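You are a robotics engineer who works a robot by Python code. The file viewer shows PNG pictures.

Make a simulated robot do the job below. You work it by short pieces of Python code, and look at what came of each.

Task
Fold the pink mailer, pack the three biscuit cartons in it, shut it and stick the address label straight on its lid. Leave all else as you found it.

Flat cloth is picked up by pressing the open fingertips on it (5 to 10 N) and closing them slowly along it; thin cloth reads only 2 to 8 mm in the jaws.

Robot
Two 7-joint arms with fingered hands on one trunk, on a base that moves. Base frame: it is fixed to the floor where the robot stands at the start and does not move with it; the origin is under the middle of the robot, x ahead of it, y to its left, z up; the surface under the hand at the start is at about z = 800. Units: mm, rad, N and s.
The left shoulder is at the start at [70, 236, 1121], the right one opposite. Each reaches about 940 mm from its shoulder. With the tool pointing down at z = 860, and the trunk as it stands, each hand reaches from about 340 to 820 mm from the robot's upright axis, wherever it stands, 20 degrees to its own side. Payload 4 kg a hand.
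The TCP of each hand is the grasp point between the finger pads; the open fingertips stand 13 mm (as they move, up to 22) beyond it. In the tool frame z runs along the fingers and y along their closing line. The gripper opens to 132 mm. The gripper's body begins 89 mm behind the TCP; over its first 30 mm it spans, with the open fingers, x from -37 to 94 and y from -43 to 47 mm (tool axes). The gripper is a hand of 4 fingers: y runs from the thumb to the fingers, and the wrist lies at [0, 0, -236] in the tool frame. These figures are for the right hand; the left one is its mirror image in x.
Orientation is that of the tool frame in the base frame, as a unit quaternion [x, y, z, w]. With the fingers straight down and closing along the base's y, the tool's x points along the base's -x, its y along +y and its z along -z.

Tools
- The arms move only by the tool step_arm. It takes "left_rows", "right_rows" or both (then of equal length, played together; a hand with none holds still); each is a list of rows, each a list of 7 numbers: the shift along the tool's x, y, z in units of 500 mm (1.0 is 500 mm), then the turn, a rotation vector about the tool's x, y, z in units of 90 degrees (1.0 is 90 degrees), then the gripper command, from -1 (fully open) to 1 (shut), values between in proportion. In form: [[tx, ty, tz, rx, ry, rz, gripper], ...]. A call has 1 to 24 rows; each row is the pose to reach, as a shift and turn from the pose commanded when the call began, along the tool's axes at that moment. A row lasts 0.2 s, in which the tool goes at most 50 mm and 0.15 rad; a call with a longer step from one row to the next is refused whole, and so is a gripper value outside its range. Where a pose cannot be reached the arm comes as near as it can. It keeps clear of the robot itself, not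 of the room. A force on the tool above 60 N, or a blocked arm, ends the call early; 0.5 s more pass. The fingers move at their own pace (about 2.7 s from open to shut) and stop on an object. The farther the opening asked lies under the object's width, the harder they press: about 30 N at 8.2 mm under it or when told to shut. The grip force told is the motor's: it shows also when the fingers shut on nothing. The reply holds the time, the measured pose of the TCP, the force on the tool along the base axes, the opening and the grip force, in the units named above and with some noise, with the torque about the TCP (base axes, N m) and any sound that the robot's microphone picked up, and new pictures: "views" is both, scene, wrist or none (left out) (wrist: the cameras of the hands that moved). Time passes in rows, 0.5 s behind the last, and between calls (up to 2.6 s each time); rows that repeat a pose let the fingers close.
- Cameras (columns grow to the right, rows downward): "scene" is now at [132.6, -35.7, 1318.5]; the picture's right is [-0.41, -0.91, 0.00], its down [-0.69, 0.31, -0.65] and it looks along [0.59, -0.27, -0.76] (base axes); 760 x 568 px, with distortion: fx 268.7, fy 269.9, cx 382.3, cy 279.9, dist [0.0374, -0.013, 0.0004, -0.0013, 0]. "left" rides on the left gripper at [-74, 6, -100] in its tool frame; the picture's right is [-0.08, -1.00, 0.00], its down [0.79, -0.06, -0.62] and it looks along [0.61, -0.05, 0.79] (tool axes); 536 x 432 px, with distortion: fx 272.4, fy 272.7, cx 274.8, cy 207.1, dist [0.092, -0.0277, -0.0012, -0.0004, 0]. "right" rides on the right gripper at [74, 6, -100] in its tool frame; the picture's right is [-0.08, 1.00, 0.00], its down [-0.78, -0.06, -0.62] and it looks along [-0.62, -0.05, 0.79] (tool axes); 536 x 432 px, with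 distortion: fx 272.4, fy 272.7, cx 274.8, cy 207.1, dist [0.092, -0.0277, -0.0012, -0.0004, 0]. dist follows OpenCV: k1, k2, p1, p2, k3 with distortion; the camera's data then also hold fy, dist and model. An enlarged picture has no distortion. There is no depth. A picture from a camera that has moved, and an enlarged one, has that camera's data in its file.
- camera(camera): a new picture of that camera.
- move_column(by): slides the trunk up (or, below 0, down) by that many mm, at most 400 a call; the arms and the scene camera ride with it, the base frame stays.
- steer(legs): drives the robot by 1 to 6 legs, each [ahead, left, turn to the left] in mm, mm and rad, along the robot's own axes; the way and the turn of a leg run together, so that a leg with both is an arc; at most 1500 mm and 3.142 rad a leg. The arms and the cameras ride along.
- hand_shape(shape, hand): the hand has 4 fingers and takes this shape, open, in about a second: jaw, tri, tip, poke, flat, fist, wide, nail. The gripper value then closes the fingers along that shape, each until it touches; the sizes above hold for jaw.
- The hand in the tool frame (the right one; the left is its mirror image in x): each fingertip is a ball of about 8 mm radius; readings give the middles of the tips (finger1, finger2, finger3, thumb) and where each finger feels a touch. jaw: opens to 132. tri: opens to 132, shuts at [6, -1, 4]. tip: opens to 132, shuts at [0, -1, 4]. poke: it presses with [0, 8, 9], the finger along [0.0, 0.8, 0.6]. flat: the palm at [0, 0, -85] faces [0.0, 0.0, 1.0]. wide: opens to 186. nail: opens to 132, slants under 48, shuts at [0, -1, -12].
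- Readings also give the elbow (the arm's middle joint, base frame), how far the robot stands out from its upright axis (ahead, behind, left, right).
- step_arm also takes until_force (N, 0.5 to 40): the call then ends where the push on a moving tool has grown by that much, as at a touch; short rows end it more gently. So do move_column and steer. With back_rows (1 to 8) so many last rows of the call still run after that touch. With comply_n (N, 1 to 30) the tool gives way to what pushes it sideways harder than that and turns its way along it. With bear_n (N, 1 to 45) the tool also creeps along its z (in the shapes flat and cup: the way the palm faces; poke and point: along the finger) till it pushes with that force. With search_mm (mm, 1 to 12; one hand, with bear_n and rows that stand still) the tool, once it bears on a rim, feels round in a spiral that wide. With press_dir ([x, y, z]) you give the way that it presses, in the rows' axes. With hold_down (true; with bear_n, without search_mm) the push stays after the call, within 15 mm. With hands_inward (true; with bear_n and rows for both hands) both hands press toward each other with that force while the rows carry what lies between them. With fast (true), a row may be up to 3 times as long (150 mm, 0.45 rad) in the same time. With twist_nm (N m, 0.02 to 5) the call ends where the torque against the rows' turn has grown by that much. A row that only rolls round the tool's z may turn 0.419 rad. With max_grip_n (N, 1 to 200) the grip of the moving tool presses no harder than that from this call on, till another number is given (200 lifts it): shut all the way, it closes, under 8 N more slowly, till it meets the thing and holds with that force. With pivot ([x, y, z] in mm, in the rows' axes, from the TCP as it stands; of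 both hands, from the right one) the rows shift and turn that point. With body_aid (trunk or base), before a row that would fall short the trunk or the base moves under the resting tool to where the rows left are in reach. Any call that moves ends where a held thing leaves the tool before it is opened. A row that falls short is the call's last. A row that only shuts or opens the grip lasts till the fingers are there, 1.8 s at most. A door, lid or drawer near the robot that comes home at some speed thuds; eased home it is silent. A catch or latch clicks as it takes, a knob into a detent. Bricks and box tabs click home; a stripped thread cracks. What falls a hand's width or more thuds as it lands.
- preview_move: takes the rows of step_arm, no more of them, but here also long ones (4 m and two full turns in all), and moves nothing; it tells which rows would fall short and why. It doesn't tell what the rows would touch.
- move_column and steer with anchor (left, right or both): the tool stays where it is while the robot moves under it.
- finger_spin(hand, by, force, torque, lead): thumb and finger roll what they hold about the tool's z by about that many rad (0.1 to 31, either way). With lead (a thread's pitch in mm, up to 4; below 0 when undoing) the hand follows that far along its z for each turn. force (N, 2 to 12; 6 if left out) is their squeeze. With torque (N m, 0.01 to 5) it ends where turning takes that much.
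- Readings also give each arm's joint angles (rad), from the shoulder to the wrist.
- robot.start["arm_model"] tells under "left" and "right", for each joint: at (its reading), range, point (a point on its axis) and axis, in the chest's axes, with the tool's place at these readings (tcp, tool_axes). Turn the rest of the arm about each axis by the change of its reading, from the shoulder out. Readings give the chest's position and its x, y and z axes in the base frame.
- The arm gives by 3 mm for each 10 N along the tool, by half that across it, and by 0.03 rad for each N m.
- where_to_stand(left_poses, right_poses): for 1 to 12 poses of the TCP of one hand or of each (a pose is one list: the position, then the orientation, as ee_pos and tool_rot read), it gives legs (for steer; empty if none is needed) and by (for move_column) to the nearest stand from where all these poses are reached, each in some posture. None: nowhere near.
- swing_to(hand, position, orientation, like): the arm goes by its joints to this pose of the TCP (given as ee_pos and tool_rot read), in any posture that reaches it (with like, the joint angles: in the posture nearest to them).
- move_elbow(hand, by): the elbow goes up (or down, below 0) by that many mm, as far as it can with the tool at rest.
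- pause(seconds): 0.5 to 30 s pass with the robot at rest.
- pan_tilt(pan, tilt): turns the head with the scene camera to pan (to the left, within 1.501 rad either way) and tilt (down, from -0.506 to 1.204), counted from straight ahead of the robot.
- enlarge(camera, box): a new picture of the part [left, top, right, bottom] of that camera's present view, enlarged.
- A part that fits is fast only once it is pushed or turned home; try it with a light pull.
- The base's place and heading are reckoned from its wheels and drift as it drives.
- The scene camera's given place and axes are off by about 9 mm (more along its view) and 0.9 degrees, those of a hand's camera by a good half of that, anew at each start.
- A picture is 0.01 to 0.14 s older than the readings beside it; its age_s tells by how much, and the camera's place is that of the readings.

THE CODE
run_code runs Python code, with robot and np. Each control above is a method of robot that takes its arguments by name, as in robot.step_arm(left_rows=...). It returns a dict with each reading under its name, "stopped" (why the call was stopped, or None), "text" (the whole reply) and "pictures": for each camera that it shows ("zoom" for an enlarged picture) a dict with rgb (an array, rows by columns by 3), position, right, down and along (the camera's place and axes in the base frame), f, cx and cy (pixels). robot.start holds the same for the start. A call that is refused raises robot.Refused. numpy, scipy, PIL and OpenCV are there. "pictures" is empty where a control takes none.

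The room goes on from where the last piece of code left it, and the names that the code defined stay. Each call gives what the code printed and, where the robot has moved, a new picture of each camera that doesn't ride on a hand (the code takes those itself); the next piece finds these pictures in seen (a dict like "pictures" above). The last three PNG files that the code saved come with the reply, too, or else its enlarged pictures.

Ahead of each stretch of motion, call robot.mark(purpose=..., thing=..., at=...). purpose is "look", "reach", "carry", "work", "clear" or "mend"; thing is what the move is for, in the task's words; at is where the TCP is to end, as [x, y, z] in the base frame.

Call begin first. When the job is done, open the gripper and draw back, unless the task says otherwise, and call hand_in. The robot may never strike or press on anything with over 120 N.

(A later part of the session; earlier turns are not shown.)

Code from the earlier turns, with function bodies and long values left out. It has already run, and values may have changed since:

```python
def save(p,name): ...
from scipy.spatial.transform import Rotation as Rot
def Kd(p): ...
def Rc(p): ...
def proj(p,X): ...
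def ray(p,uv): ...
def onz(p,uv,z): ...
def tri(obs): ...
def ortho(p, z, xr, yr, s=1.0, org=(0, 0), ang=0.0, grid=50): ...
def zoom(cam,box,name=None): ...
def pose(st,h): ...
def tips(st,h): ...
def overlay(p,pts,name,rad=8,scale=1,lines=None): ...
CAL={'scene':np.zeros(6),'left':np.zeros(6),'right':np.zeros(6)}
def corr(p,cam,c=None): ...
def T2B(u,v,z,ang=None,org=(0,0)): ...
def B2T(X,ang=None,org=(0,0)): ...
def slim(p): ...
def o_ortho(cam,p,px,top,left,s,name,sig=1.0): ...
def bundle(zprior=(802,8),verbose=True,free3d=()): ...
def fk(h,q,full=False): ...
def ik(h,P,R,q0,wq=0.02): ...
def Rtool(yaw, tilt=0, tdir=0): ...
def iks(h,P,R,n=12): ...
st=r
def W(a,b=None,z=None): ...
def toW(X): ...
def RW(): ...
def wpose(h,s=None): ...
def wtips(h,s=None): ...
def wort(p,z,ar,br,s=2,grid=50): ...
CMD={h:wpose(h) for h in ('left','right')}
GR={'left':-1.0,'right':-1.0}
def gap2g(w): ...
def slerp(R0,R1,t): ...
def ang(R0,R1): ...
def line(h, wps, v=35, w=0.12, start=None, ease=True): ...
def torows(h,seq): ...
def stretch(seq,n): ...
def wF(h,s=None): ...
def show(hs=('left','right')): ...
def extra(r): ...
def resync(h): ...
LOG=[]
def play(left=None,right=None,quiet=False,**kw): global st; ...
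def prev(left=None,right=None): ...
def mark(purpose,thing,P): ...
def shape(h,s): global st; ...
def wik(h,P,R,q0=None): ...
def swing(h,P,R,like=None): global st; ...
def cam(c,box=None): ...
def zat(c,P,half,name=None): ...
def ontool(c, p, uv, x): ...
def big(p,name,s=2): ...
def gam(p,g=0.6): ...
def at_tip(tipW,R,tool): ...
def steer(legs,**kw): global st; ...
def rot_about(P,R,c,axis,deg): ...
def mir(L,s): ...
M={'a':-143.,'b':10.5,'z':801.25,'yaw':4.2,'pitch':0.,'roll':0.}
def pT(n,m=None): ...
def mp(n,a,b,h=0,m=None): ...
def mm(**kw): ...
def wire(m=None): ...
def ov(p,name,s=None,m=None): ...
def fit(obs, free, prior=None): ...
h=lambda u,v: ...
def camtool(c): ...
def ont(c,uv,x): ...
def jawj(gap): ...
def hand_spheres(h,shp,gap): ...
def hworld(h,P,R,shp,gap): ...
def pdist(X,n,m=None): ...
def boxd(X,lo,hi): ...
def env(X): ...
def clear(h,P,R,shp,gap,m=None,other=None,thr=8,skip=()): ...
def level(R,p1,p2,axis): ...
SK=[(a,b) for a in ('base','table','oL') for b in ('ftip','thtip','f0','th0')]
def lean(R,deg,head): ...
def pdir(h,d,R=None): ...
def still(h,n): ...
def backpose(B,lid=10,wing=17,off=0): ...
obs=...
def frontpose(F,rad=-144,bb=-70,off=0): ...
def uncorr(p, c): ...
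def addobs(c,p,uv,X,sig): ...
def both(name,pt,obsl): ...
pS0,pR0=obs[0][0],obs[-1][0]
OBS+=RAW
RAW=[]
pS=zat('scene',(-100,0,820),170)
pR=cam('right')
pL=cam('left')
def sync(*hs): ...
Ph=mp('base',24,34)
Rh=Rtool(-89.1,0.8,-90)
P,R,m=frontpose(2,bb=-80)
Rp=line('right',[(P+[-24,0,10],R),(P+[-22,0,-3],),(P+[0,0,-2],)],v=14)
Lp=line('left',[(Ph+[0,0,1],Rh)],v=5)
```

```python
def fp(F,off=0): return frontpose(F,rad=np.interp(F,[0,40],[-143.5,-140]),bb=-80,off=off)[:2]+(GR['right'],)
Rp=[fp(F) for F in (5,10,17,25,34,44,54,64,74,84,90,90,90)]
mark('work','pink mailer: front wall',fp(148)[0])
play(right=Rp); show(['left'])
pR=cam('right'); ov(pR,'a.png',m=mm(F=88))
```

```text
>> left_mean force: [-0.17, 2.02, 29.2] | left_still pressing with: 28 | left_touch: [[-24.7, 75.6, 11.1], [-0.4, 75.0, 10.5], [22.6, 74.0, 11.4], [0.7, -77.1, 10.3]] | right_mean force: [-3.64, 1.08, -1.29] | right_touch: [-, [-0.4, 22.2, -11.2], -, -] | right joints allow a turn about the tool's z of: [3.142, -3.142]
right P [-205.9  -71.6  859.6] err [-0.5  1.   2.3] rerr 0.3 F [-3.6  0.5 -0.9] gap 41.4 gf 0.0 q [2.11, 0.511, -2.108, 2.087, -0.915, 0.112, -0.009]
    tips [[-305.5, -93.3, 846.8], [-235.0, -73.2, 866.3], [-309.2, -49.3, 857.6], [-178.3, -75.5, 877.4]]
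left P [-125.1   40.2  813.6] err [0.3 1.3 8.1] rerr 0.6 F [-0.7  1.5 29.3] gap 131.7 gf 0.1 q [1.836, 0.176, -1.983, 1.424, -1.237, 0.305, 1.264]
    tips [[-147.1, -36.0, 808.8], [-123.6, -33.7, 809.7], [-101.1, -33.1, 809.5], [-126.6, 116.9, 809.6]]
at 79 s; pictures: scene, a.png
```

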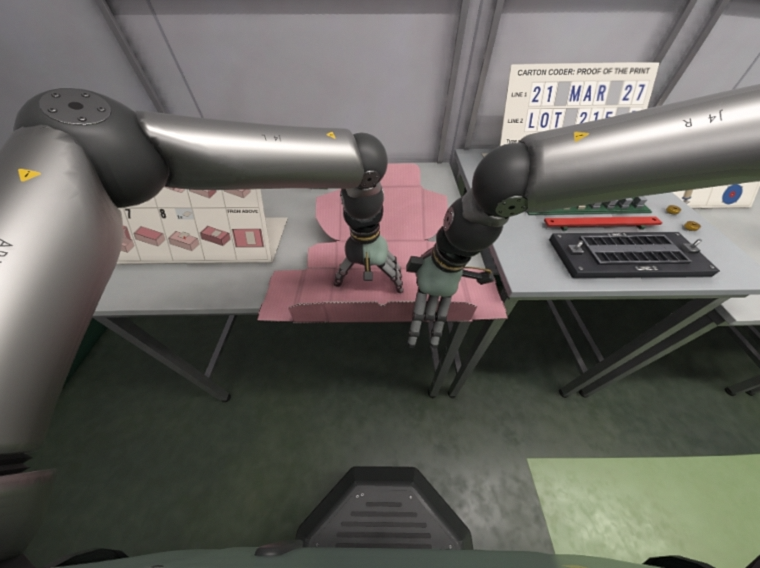

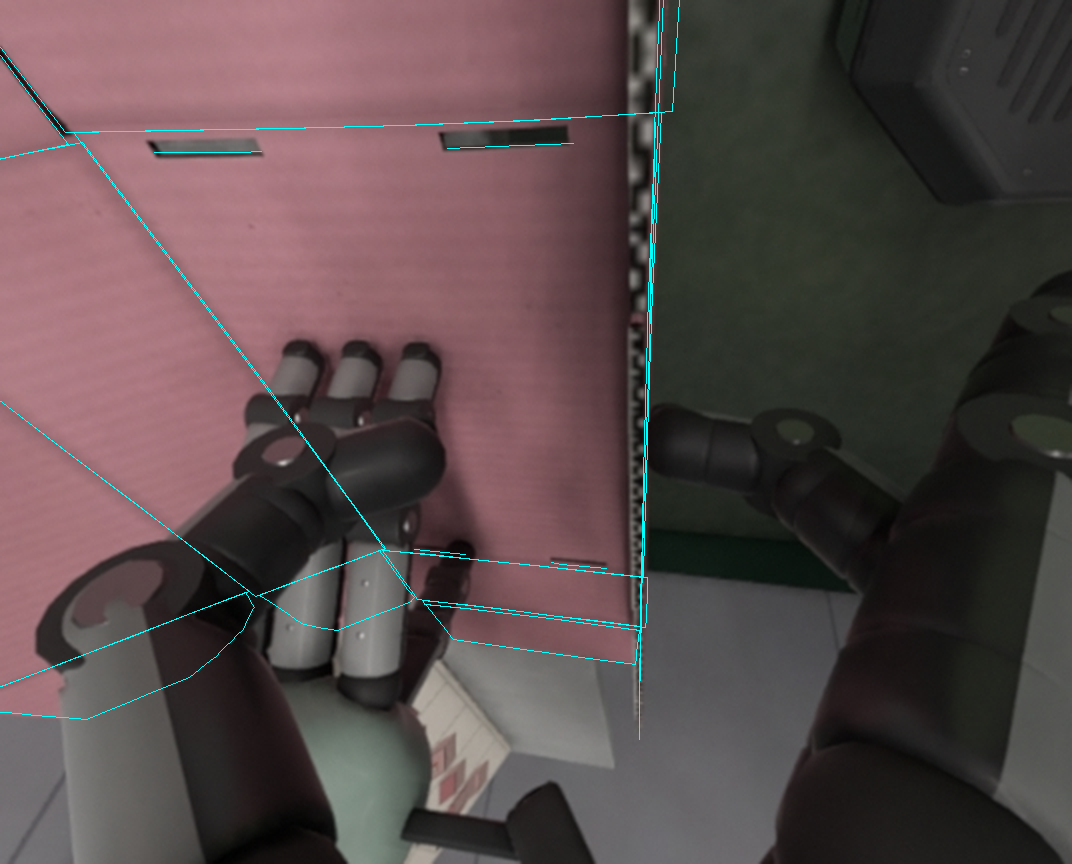

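```python
Rp=[fp(F) for F in (96,105,115,125,134,142,147,149,149,149,149,149,149)]
play(right=Rp); show(['left'])
pR=cam('right'); ov(pR,'a.png',m=mm(F=148))
Rp=[fp(F) for F in (144,135,124,112,100,88,77,69,65,65,65)]
mark('work','pink mailer: front wall, let it spring back',Rp[-1][0])
play(right=Rp)
pR=cam('right'); ov(pR,'b.png',m=mm(F=66)); pS=zat('scene',(-150,0,820),150); ov(pS,'c.png',m=mm(F=66))
```

```text
>> left_mean force: [2.05, 1.67, 26.82] | left_still pressing with: 28 | left_touch: [[-24.8, 76.7, 11.1], [-0.3, 74.3, 10.7], [22.8, 74.0, 12.2], [-0.7, -78.6, 10.1]] | right_mean force: [-11.65, 2.17, 13.32] | right_touch: [-, [4.5, 28.1, -2.1], -, -] | right joints allow a turn about the tool's z of: [3.491, -2.967]
right P [-154.   -68.9  838.4] err [-4.5  0.5  7.7] rerr 0.7 F [-12.2  -2.8  13.1] gap 45.3 gf 0.1 q [1.99, 0.483, -2.15, 1.744, -0.822, 0.401, -0.255]
    tips [[-253.4, -95.0, 840.5], [-185.9, -72.7, 848.0], [-256.8, -52.8, 856.9], [-123.6, -73.0, 850.7]]
left P [-125.2   39.3  813.8] err [0.1 0.3 8.3] rerr 0.6 F [ 1.8  2.4 26.9] gap 131.5 gf 0.2 q [1.834, 0.176, -1.984, 1.417, -1.236, 0.304, 1.264]
    tips [[-147.0, -34.8, 807.8], [-123.8, -34.7, 809.9], [-101.3, -34.0, 809.7], [-126.8, 116.0, 809.8]]
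  >> left_mean force: [1.18, 1.53, 28.29] | left_still pressing with: 28 | left_touch: [[-24.0, 77.2, 11.7], [0.3, 74.7, 10.5], [23.4, 73.8, 10.9], [-1.3, -77.8, 10.2]] | right_mean force: [-0.22, 0.39, 0.18] | right joints allow a turn about the tool's z of: [2.967, -3.142]
right P [-230.5  -75.   848.7] err [-0.3 -1.4 -1.2] rerr 0.4 F [-0.3 -0.3  0.2] gap 42.4 gf 0.0 q [2.126, 0.45, -2.115, 2.208, -0.96, -0.026, 0.127]
    tips [[-329.2, -96.9, 830.0], [-262.5, -76.0, 852.5], [-333.1, -52.2, 837.3], [-202.2, -77.5, 869.4]]
at 86 s; pictures: scene, a.png, b.png, c.png
```

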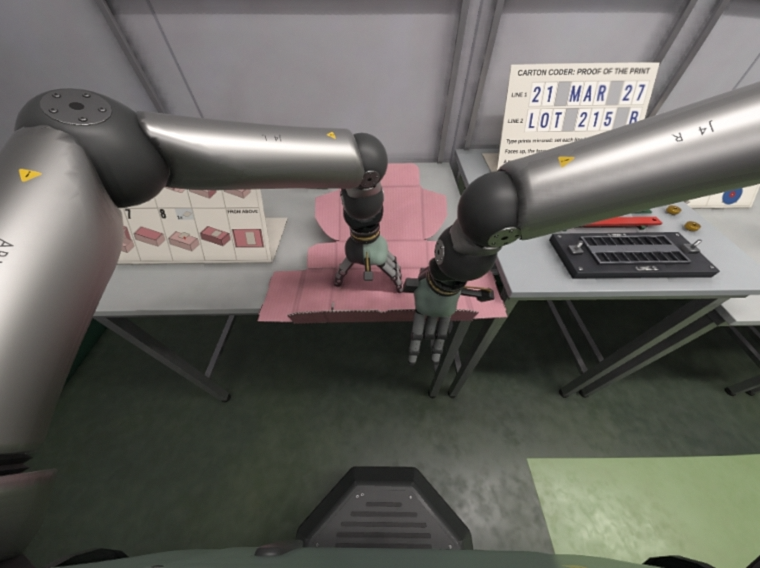

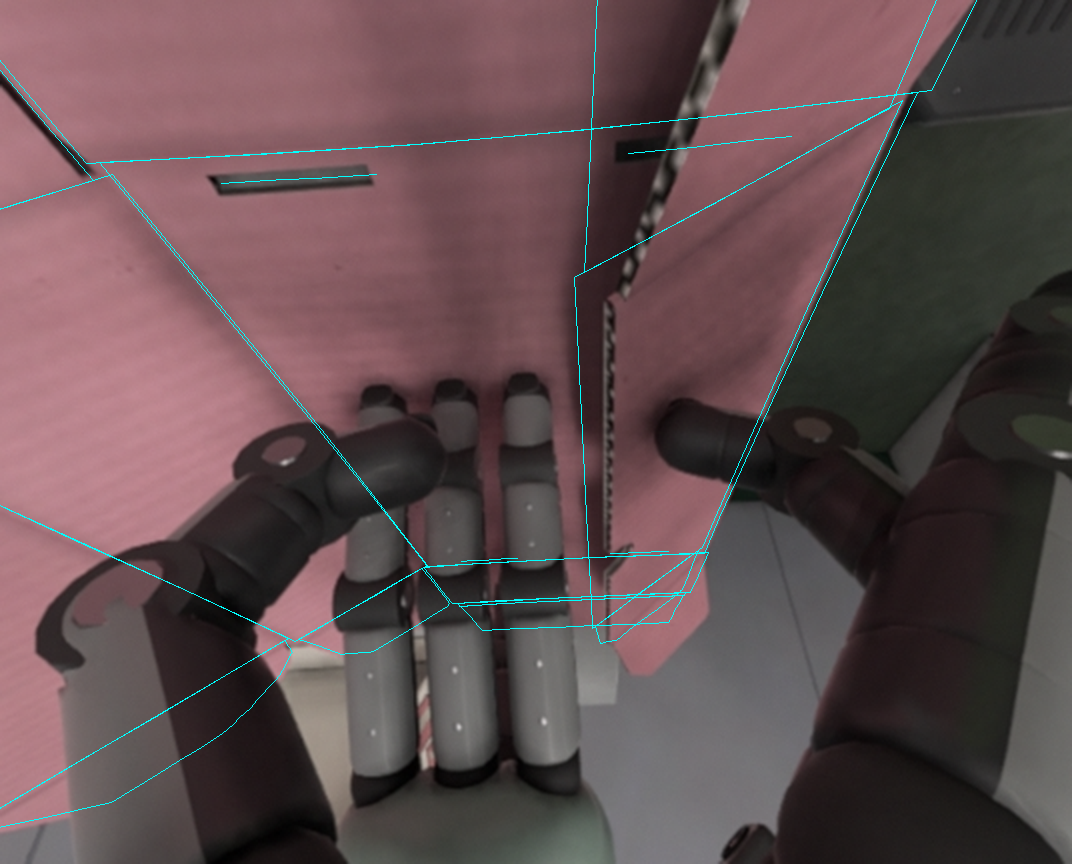

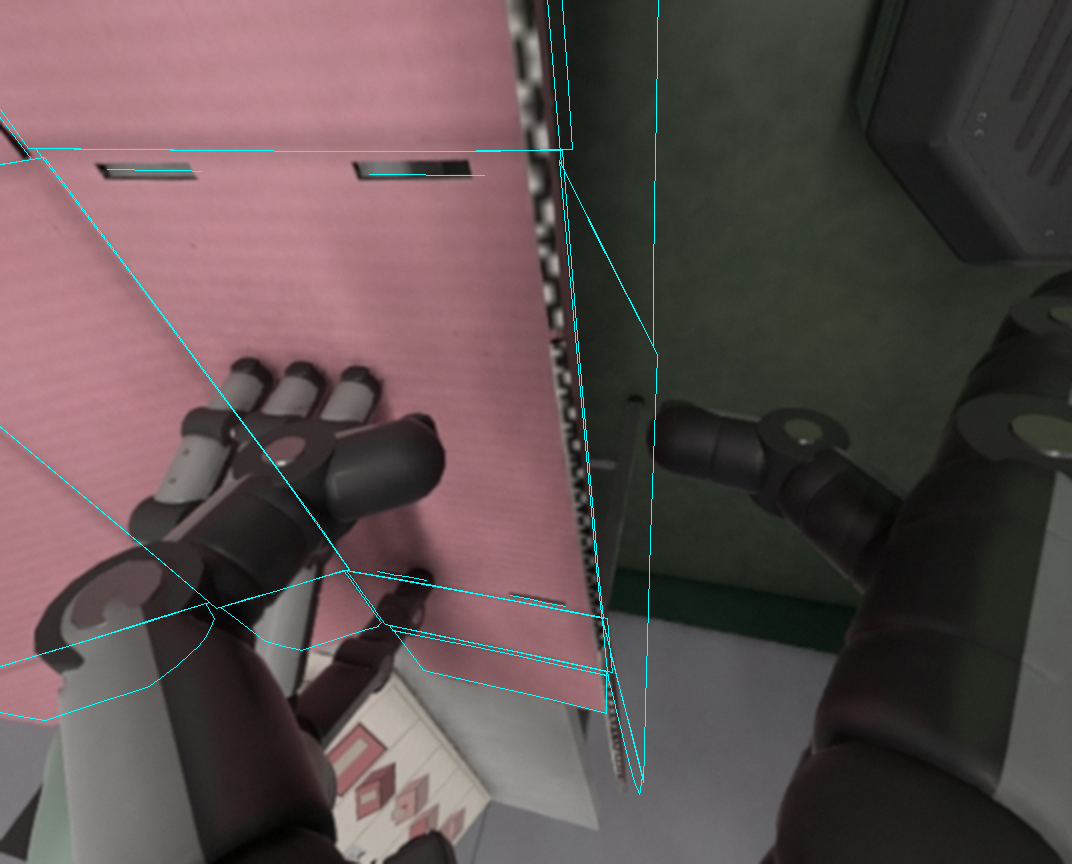

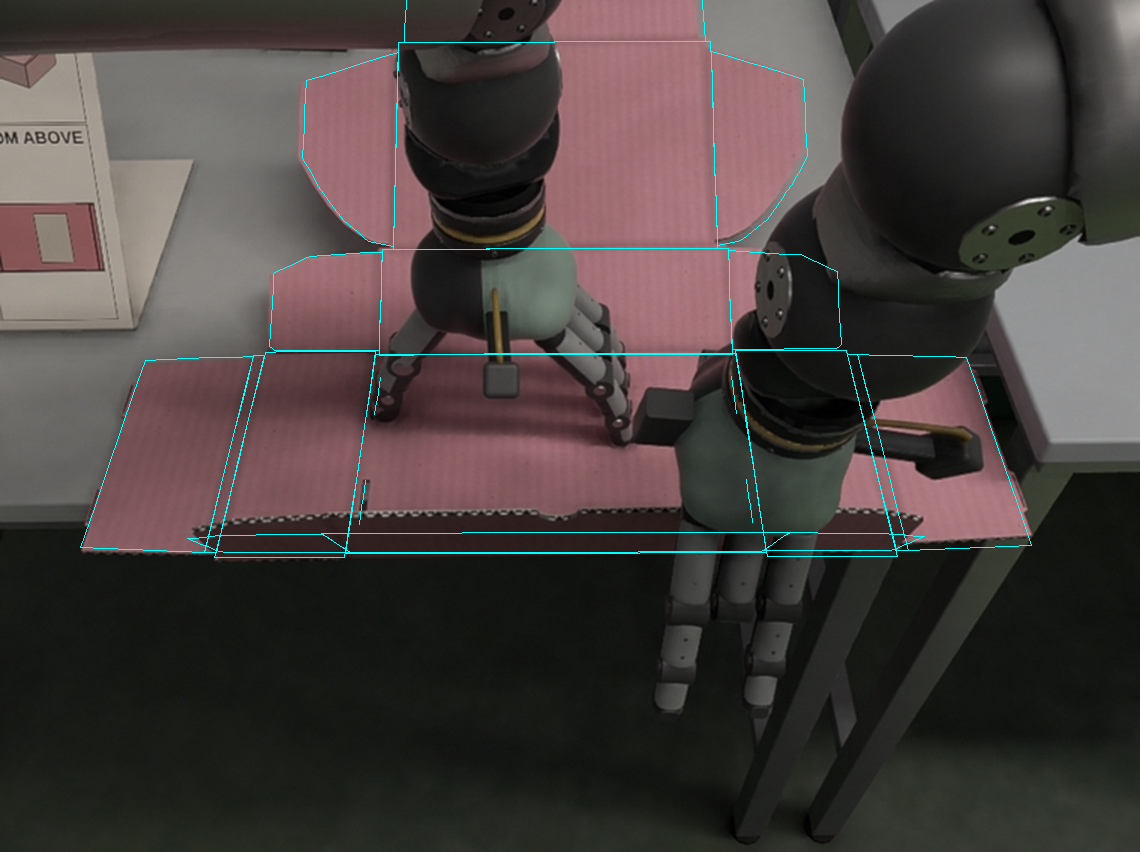

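```python
s15=lambda u,v:((u+.5)/1.5-.5,(v+.5)/1.5-.5)
obs=[(pR,h(147,172),'base',42,-117),(pR,h(413,171),'base',-42,-117),(pR,h(536,599),'base',-42,117),(pR,h(553,340),'F',-154.5,-120),(pS,s15(82,549),'iL',-74,278),(pS,s15(146,361),'iL',74,278),(pS,s15(1027,543),'iR',-74,-278),(pS,s15(332,511),'F',-154.5,120),(pS,s15(194,529),'FeL',-137,194.5),(pS,s15(921,517),'FeR',-137,-194.5)]
M['F']=80
fit(obs,['a','b','yaw','F','FeL','FeR'])
ov(pS,'a.png'); ov(pR,'b.png')
# angle at the stop, from the fingertip then
s=LOG[-2]; t=wtips('right',s)[1]; R_,t_=pT('base'); l=(t-t_)@R_; r_=np.hypot(l[0]+78.5,l[2]); print('stop angle',180-np.degrees(np.arctan2(l[2],l[0]+78.5))+np.degrees(np.arcsin(8.5/r_)))
```

```text
{'a': -148.9, 'b': 6.6, 'yaw': 1.4, 'F': 74.9, 'FeL': -2.9, 'FeR': -0.8}
res mm [-0.7 -1.   0.5 -0.1  0.3  0.4  0.5  2.3  0.4 -0.  -0.6 -0.1  3.1 -2.  -2.8 -0.5 -1.  -0.1  1.3 -0.2]
stop angle 138.18393771637275
at 86 s; pictures: a.png, b.png
```

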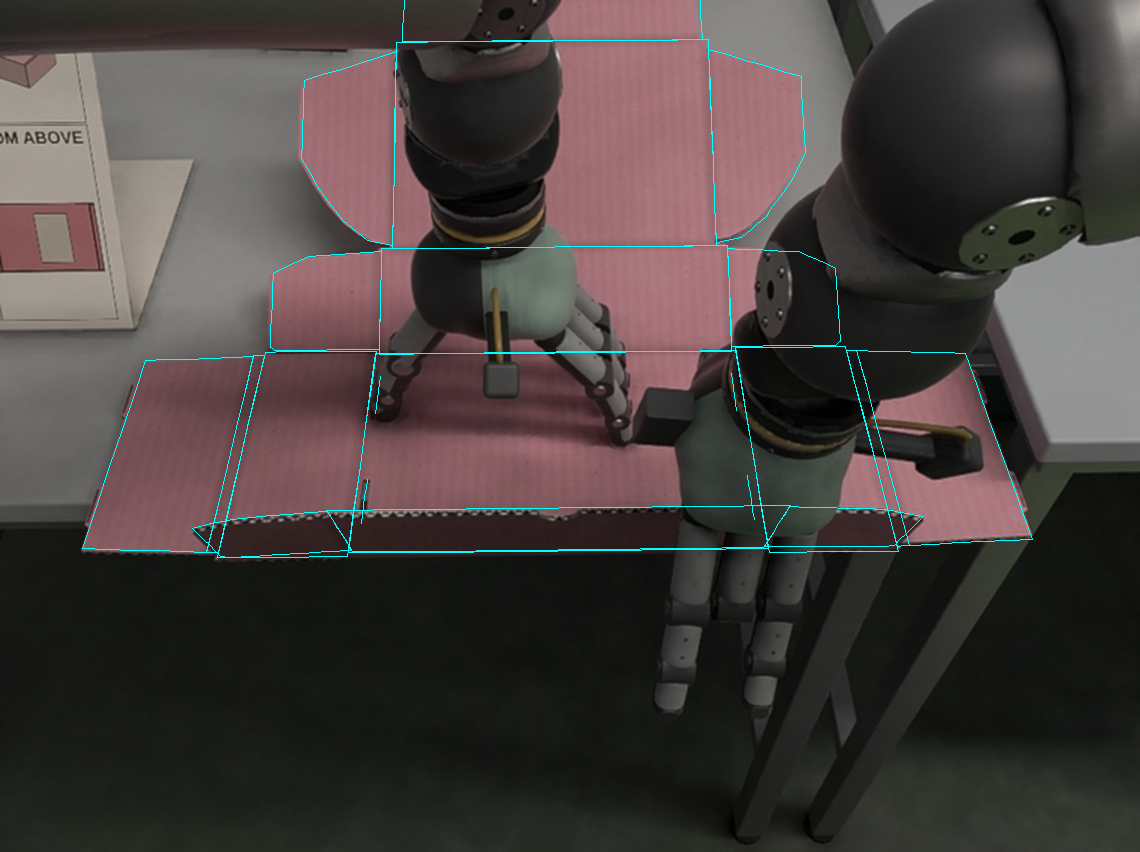

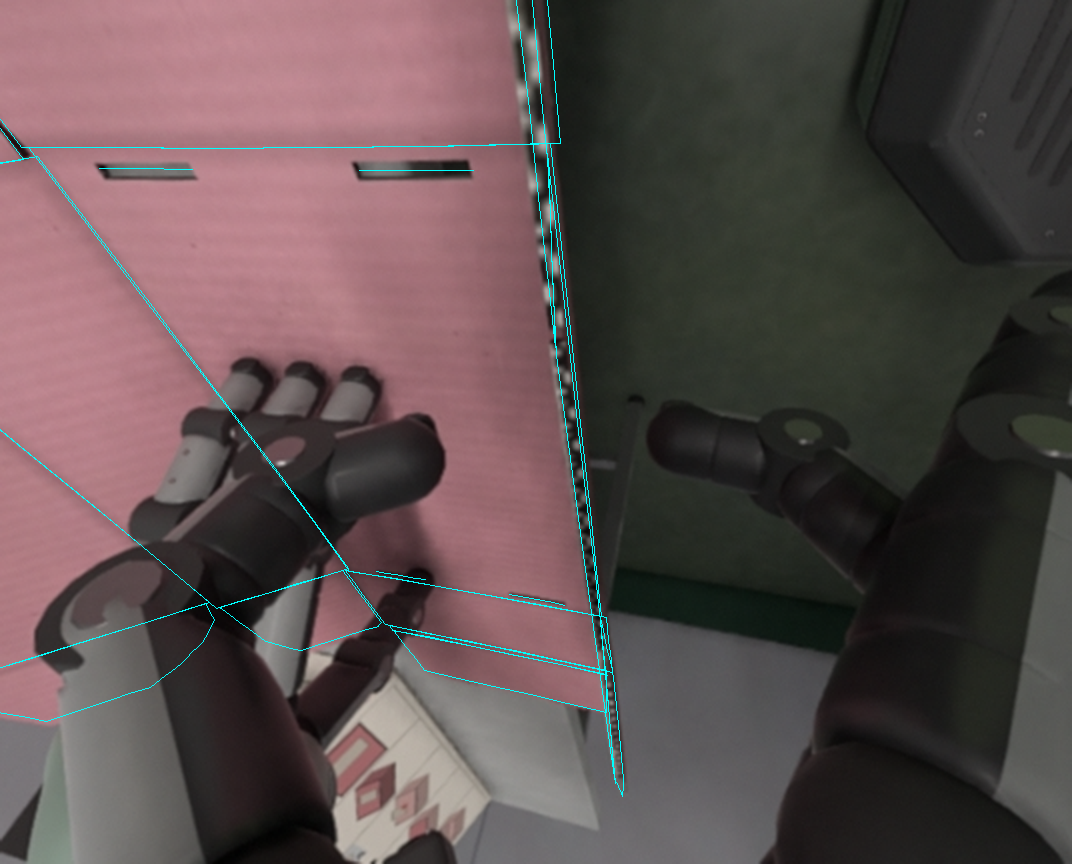

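```python
M.update(F=75,FeL=0,FeR=0,yaw=1.2,b=7.0)
def THJ(gap): J=jawj(gap)[3]; return np.array([0,J[0],J[1]])
def FGJ(gap): J=jawj(gap)[0]; return np.array([0,J[0],J[1]])
def Rb(yaw,tilt=0,tdir=0): return Rtool(yaw+M['yaw'],tilt,tdir+M['yaw'])
Rh=lean(Rb(-108),0.6,-108); Ph=mp('base',48,-92); Ph[2]=815.5
print('L',clear('left',Ph,Rh,'jaw',132,M,thr=10,skip=SK+[('oR',x) for x in ('ftip','f0')]),wik('left',Ph,Rh))
X,r_,N_=hworld('left',Ph,Rh,'jaw',132); print(((X-pT('base')[1])@pT('base')[0])[[0,13,26,39]])
GH=50
def prebreak(t,off=0):
    m=mm(sR=max(t-10,t*0.5),iR=min(10,t*0.5)); c=mp('iR',np.interp(t,[0,40],[-61,-58]),np.interp(t,[0,40],[-269,-265]),-9.5-off,m)
    hd=np.interp(t,[0,110],[85,105]); R=Rb(hd,np.interp(t,[0,110],[55,42]),hd); return at_tip(c,R,THJ(GH)),R,m
q=[1.9,.4,-2,1.8,-1,.5,1.2]
for t in (0,15,30,50,70,90,110,120):
    P,R,m=prebreak(t); q,e,mg,el=wik('right',P,R,q)
    print(t,P,q,round(e,1),round(mg,2),el,clear('right',P,R,'jaw',GH,m,('left',Ph,Rh,'jaw',132)),'L',clear('left',Ph,Rh,'jaw',132,m,thr=10,skip=SK+[('oR',x) for x in ('ftip','f0')]))
```

```text
L {'B:thtip': 2.5} (array([ 1.8, -0.3, -2.2,  0.9, -1.1,  0.6,  1. ]), np.float64(0.017500398340084166), np.float64(0.12847408427317752), array([-310.8,  117.1, 1192.2]))
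[[  47.  -169.5   10. ]
 [  25.1 -162.4   10. ]
 [   3.2 -155.3   10. ]
 [  71.5  -19.8    9.5]]
0 [-203.1 -246.5  822.7] [ 1.2  1.3 -1.4  1.7 -0.9  0.7  0.7] 0.0 0.61 [-508.3 -559.8 1079.1] {'iR:th0': -1.4, 'iR:thtip': -0.6} L {'B:thtip': 2.5}
15 [-202.8 -244.2  839.7] [ 1.3  1.3 -1.5  1.7 -0.9  0.7  0.7] 0.0 0.55 [-497.8 -557.  1091.6] {'iR:th0': 0.9, 'iR:thtip': 0.2} L {'B:thtip': 2.5}
30 [-202.6 -237.6  856. ] [ 1.5  1.2 -1.6  1.7 -1.   0.7  0.7] 0.0 0.51 [-486.1 -552.9 1105.2] {'iR:th0': 3.3, 'iR:thtip': 0.2} L {'B:thtip': 2.5}
50 [-203.5 -223.4  875. ] [ 1.6  1.2 -1.7  1.8 -1.   0.7  0.7] 0.0 0.47 [-469.7 -545.3 1122.8] {'iR:th0': 6.2, 'iR:thtip': 0.3} L {'B:thtip': 2.5}
70 [-205.3 -204.   889.1] [ 1.7  1.1 -1.7  1.8 -1.   0.7  0.7] 0.0 0.44 [-452.3 -535.1 1139.1] {'iR:thtip': 0.3} L {'B:thtip': 2.5}
90 [-207.3 -180.8  896. ] [ 1.8  1.  -1.8  1.8 -1.   0.7  0.7] 0.0 0.44 [-433.1 -521.6 1152.5] {'iR:thtip': 0.2} L {'B:thtip': 2.5}
110 [-209.5 -156.4  894.7] [ 1.8  1.  -1.8  1.8 -1.   0.7  0.7] 0.0 0.44 [-412.9 -505.2 1162.1] {'iR:thtip': 0.3} L {'B:thtip': 2.5, 'iR:f0': 8.4, 'iR:f1': 8.8}
120 [-209.7 -144.9  891.4] [ 1.8  1.  -1.8  1.8 -1.   0.7  0.7] 0.0 0.46 [-407.8 -501.5 1158.9] {'iR:thtip': 0.3, 'hand:f0': -2.2, 'hand:f1': 3.7, 'hand:ftip': -2.4} L {'B:thtip': 2.5, 'iR:f0': 0.9, 'iR:f1': -3.2, 'iR:f2': 2.1, 'iR:ftip': 9.2}
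at 86 s; pictures: none, as the robot has not moved
```

```python
Rh=lean(Rb(-100),0.6,-100); Ph=mp('base',42,-90); Ph[2]=815.5
SK2=SK+[('oR',x) for x in ('ftip','f0')]
print('L',clear('left',Ph,Rh,'jaw',132,M,thr=10,skip=SK2))
for t in (90,108):
    P,R,m=prebreak(t); print(t,clear('right',P,R,'jaw',GH,m,('left',Ph,Rh,'jaw',132)),clear('left',Ph,Rh,'jaw',132,m,thr=10,skip=SK2))
P,R,m=prebreak(0)
def chk(h,seq,shp,m=None,other=None,thr=5,skip=(),gap=None):
    for i,(p_,r_,g_) in enumerate(seq):
        o=other if not callable(other) else other(i)
        c=clear(h,p_,r_,shp,gap or (1-g_)*66,m or M,o,thr=thr,skip=skip)
        if c: print(' ',h,i,p_,c)
Rp1=line('right',[((-236,-80,895),),((-250,-170,925),Rb(140,25,70))],v=30)
chk('right',Rp1,'nail')
Rp2=line('right',[(P+[-14,-45,45],R,gap2g(GH)),(P+[-4,-24,-4],),(P+[0,0,-3],)],v=25,start=Rp1[-1][:2]+(-1,))
chk('right',Rp2,'jaw')
Lp=line('left',[((-125,36,830),),(Ph+[0,3,14],Rh),(Ph+[0,0,1],)],v=20)
chk('left',Lp,'jaw',skip=SK2)
print(len(Rp1),len(Rp2),len(Lp)); prev(right=Rp1+Rp2); prev(left=Lp)
```

```text
L {}
90 {'iR:thtip': 0.2} {}
108 {'iR:thtip': 0.3, 'hand:f0': 0.3, 'hand:f1': 7.8, 'hand:ftip': -0.3} {}
  right 15 [-203.1 -246.5  819.7] {'iR:th0': 1.6, 'iR:thtip': 2.4}
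10 16 10
every row is in reach
right fingertips at the last pose, as now bent (base frame): [[110.0, -507.0, 906.0], [114.0, -554.0, 851.0], [152.0, -527.0, 911.0], [98.0, -588.0, 801.0]]
every row is in reach
left fingertips at the last pose, as now bent (base frame): [[205.0, -495.0, 807.0], [225.0, -506.0, 807.0], [245.0, -517.0, 807.0], [299.0, -376.0, 807.0]]
at 86 s; pictures: scene
```

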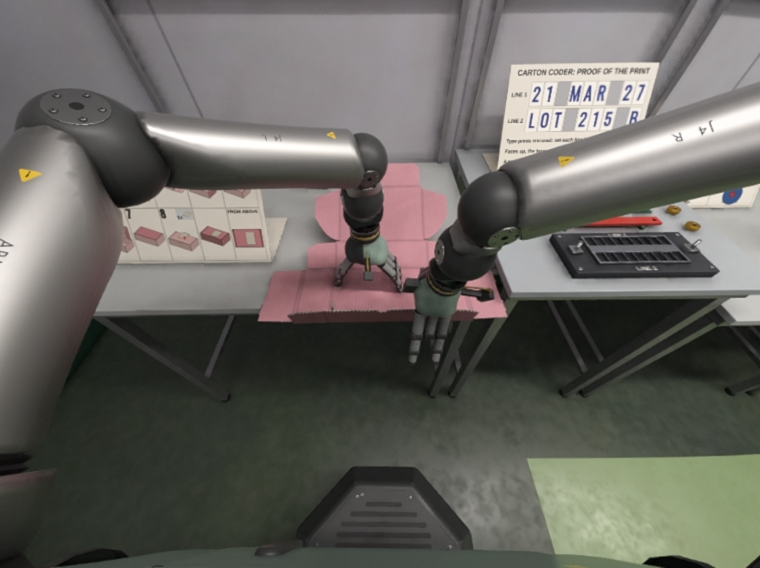

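```python
sync('right')
mark('reach','pink mailer: right inner wall',P)
play(right=line('right',[((-236,-80,895),),((-250,-170,925),Rb(140,25,70))],v=30),quiet=True)
shape('right','jaw')
Rp2=line('right',[(P+[-14,-45,45],R,gap2g(GH)),(P+[-4,-24,-4],),(P+[0,0,-3],)],v=25)
resync('left')
Lp=line('left',[((-125,36,830),),(Ph+[0,3,14],Rh),(Ph+[0,0,2],)],v=14)
play(left=Lp,right=Rp2)
pS=zat('scene',(-150,-150,820),110); pR=cam('right'); ov(pS,'a.png'); ov(pR,'b.png'); print(st['right_fingertips'])
```

```text
>> left_still pressing with: 28 | left_touch: [[-23.9, 74.3, 10.4], [0.0, 74.2, 12.4], [22.7, 74.3, 12.2], [-0.6, -76.8, 10.1]] | right joints allow a turn about the tool's z of: [2.618, -3.491]
  >> left_still pressing with: 28 | left_touch: [[-23.4, 77.2, 11.3], [-1.1, 74.6, 10.6], [22.9, 74.7, 11.3], [-0.7, -77.1, 10.2]]
  >> left_touch: [[-23.1, 74.2, 11.5], [-0.3, 73.5, 12.1], -, [-0.5, -76.5, 10.2]] | right_touch: [-, -, -, [0.2, -30.6, -13.2]] | left joints allow a turn about the tool's z of: [4.538, -2.094] | right joints allow a turn about the tool's z of: [2.269, -3.84]
left P [-106.2  -82.1  814.3] err [-1.2 -0.  -3.2] rerr 0.4 F [-0.3 -0.   5.2] gap 130.3 gf 0.1 q [1.798, -0.209, -2.032, 0.965, -1.258, 0.476, 1.04]
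    tips [[-140.7, -151.2, 809.1], [-117.3, -155.7, 810.7], [-95.4, -160.6, 810.1], [-94.0, -6.6, 811.3]]
right P [-204.1 -245.5  823.3] err [-1.   0.9  3.6] rerr 0.6 F [ 0.9 -0.2  0.4] gap 50.8 gf 0.0 q [1.754, 1.276, -2.124, 1.796, -0.559, 0.735, 0.817]
    tips [[-224.8, -221.1, 847.0], [-202.3, -222.7, 847.6], [-179.5, -223.6, 847.7], [-205.8, -262.8, 792.9]]
[[22.6, 32.5, 5.2], [0.0, 33.1, 4.7], [-22.8, 33.7, 5.0], [0.3, -34.8, 3.4]]
at 94 s; pictures: scene, a.png, b.png
```

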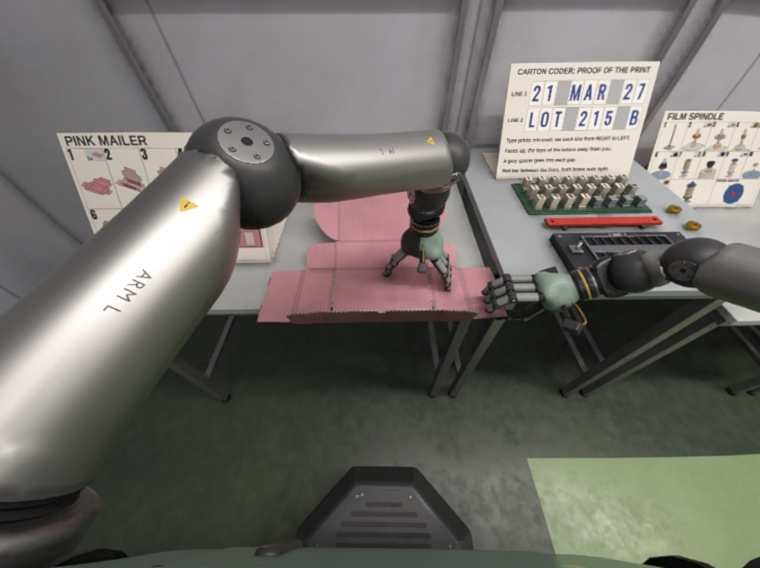

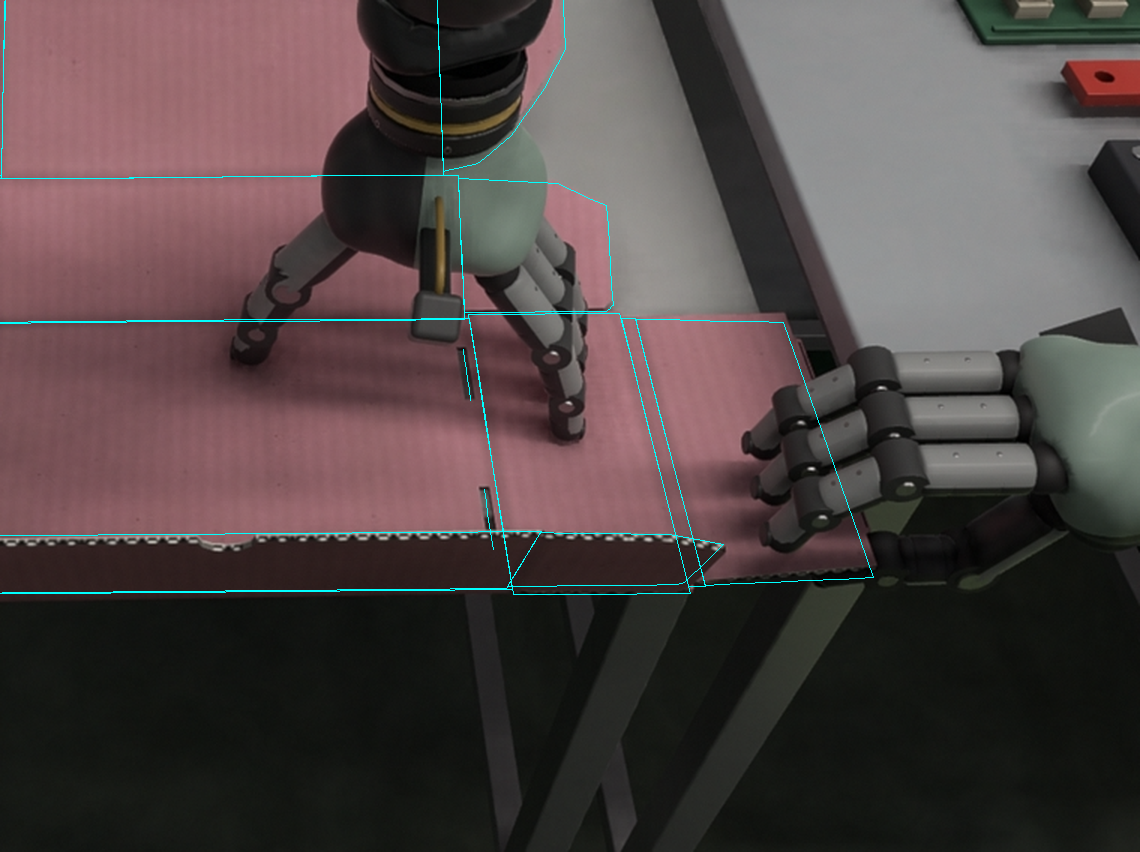

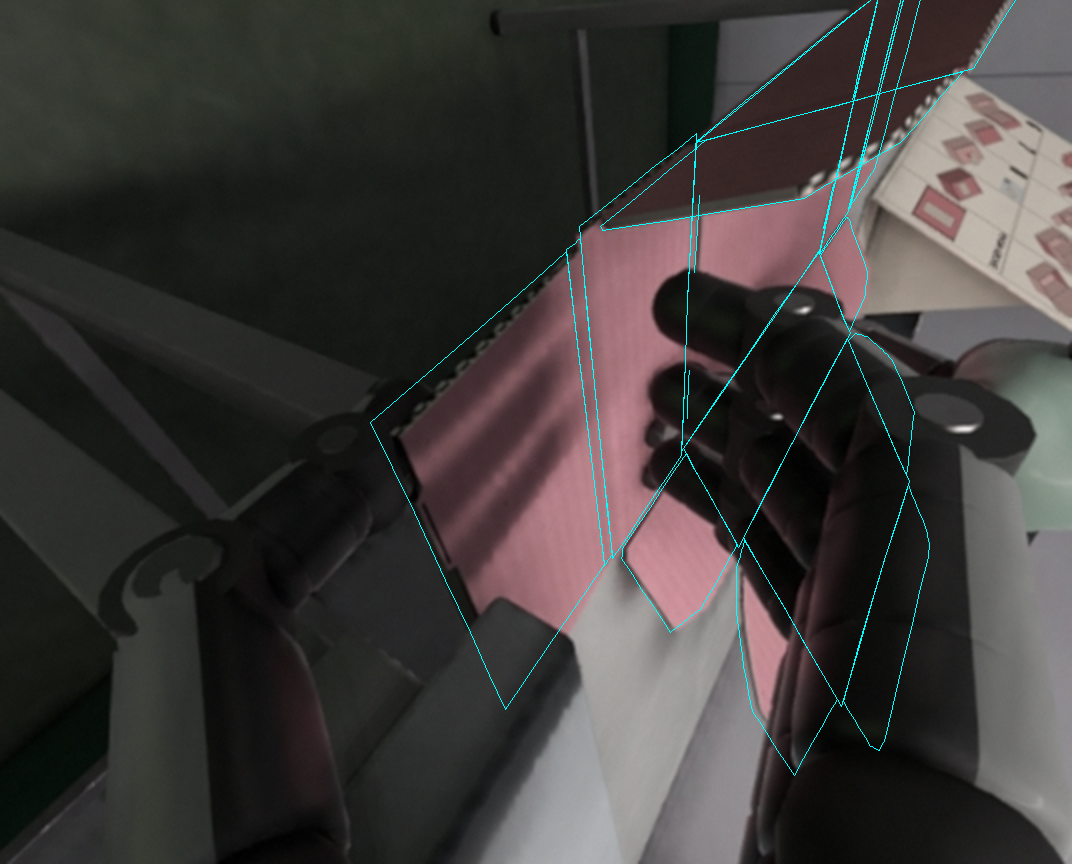

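```python
resync('left'); sync('right')
mark('work','pink mailer: hold the right outer wall down',CMD['left'][0])
play(left=[(CMD['left'][0]+[0,0,-3],lean(CMD['left'][1],-0.5,-100),-1)]*5,bear_n=26,hold_down=True,quiet=True)
def pb(t,off=0): return prebreak(t,off)[:2]+(gap2g(GH),)
Rp=[pb(t) for t in (7,13,21,30,40,50,60,70,80,90,99,106,110,110,110,110)]
mark('work','pink mailer: right inner wall',Rp[-1][0])
play(right=Rp); show(['left'])
m=prebreak(110)[2]
pS=zat('scene',(-150,-150,820),110); pR=cam('right'); ov(pS,'a.png',m=m); ov(pR,'b.png',m=m)
```

```text
>> left_mean force: [-1.35, 1.79, 25.14] | left_still pressing with: 26 | left_touch: [[-23.7, 74.3, 10.7], [0.2, 73.8, 11.4], [22.8, 75.1, 11.6], [0.1, -77.2, 10.2]] | right_mean force: [-0.27, -0.47, -0.27] | right_touch: [-, -, -, [0.2, -31.2, -14.8]] | left joints allow a turn about the tool's z of: [4.538, -2.094]
  >> left_mean force: [-1.0, 1.91, 25.56] | left_still pressing with: 26 | left_touch: [[-23.0, 73.7, 11.0], [-0.5, 73.5, 10.5], [24.1, 73.7, 10.3], [0.2, -77.1, 9.7]] | right_mean force: [-1.03, -1.26, 0.56] | right_touch: [-, -, -, [-5.7, -36.3, 13.2]] | right joints allow a turn about the tool's z of: [2.269, -4.014]
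right P [-210.9 -156.8  895.2] err [-1.4 -0.5  0.5] rerr 0.2 F [-0.3 -1.4  0.7] gap 49.4 gf 0.0 q [1.939, 0.958, -2.03, 1.822, -0.867, 0.75, 0.784]
    tips [[-240.3, -136.6, 913.1], [-218.7, -130.2, 913.9], [-196.9, -123.3, 914.1], [-204.3, -179.0, 870.2]]
left P [-105.5  -80.8  813.2] err [-0.   0.5  7.6] rerr 0.0 F [-1.6  2.  26.3] gap 132.0 gf 0.1 q [1.792, -0.222, -2.039, 0.948, -1.258, 0.478, 1.035]
    tips [[-140.0, -149.9, 807.6], [-116.6, -154.4, 809.2], [-94.6, -157.3, 809.2], [-93.6, -4.3, 809.1]]
at 98 s; pictures: scene, a.png, b.png
```

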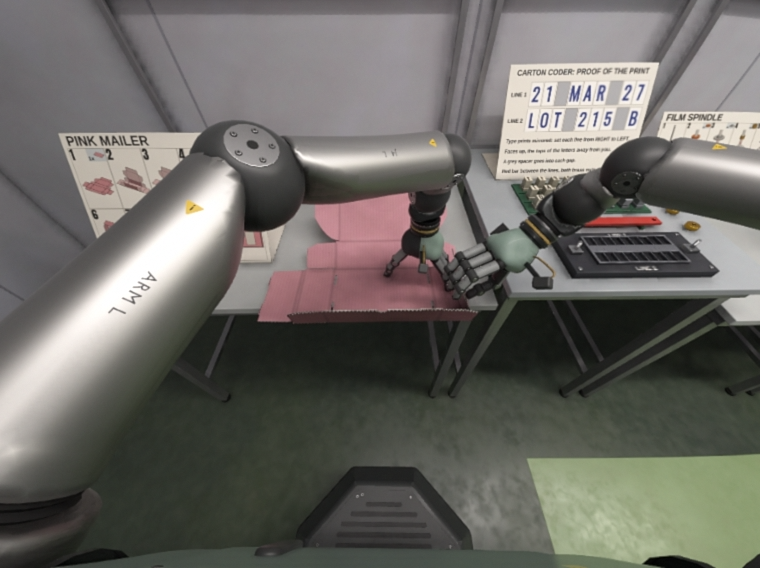

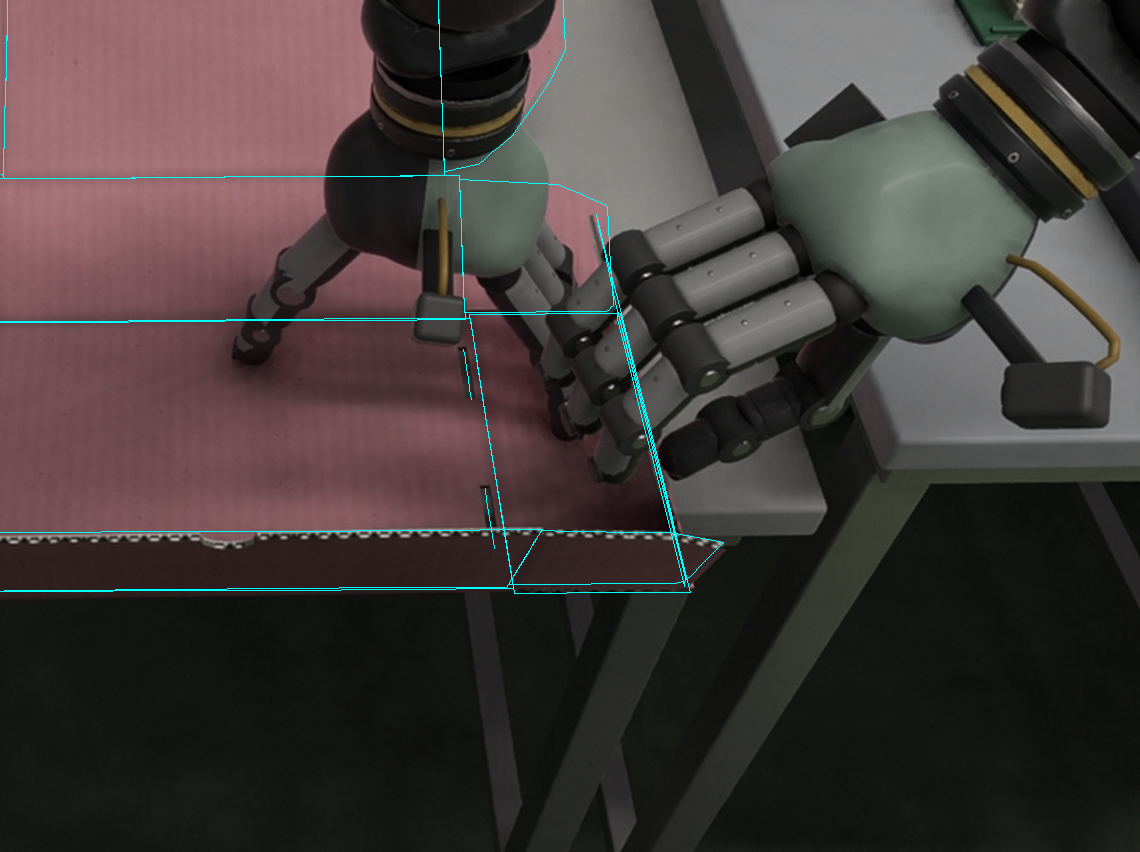

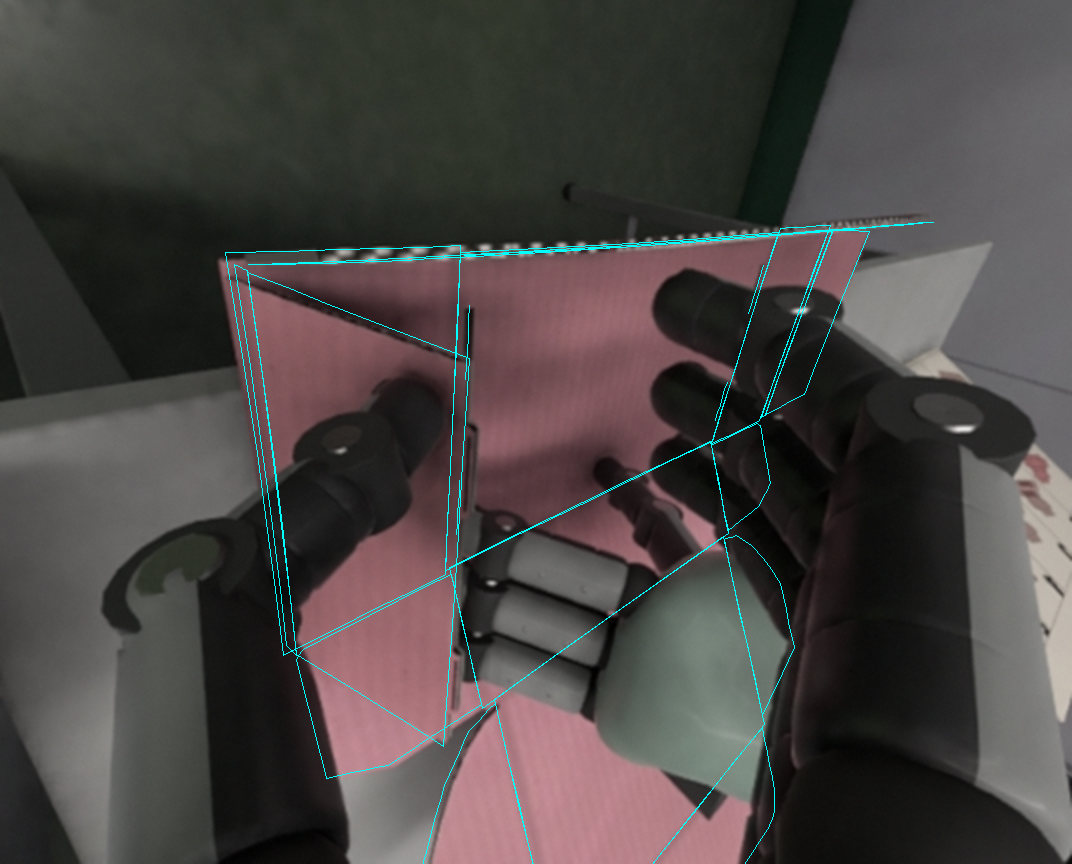

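```python
Rp=[pb(t) for t in (105,94,81,68,55,42,32)]
Rp+=line('right',[(Rp[-1][0]+[0,-24,6],)],v=12,start=Rp[-1],ease=False)
mark('clear','pink mailer: right inner wall',Rp[-1][0])
play(right=Rp)
m=prebreak(45)[2]
pS=zat('scene',(-150,-150,820),110); pR=cam('right'); ov(pS,'a.png',m=m); ov(pR,'b.png',m=m); big(gam(zat('right',mp('sR',-77,-201),45)),'c.png')
```

```text
>> left_still pressing with: 26 | left_touch: [[-22.7, 74.3, 11.0], [0.0, 73.9, 11.0], [22.6, 73.7, 10.7], [0.3, -77.0, 10.1]] | right joints allow a turn about the tool's z of: [2.269, -3.84]
right P [-202.3 -259.3  862.7] err [ 0.3  1.1 -1.3] rerr 0.5 F [-0.8 -0.2  0. ] gap 50.3 gf 0.1 q [1.859, 1.239, -2.08, 1.751, -0.782, 0.817, 0.709]
    tips [[-225.8, -235.8, 884.8], [-203.2, -235.1, 885.7], [-180.5, -233.8, 886.1], [-201.7, -278.2, 832.5]]
at 102 s; pictures: scene, a.png, b.png, c.png
```

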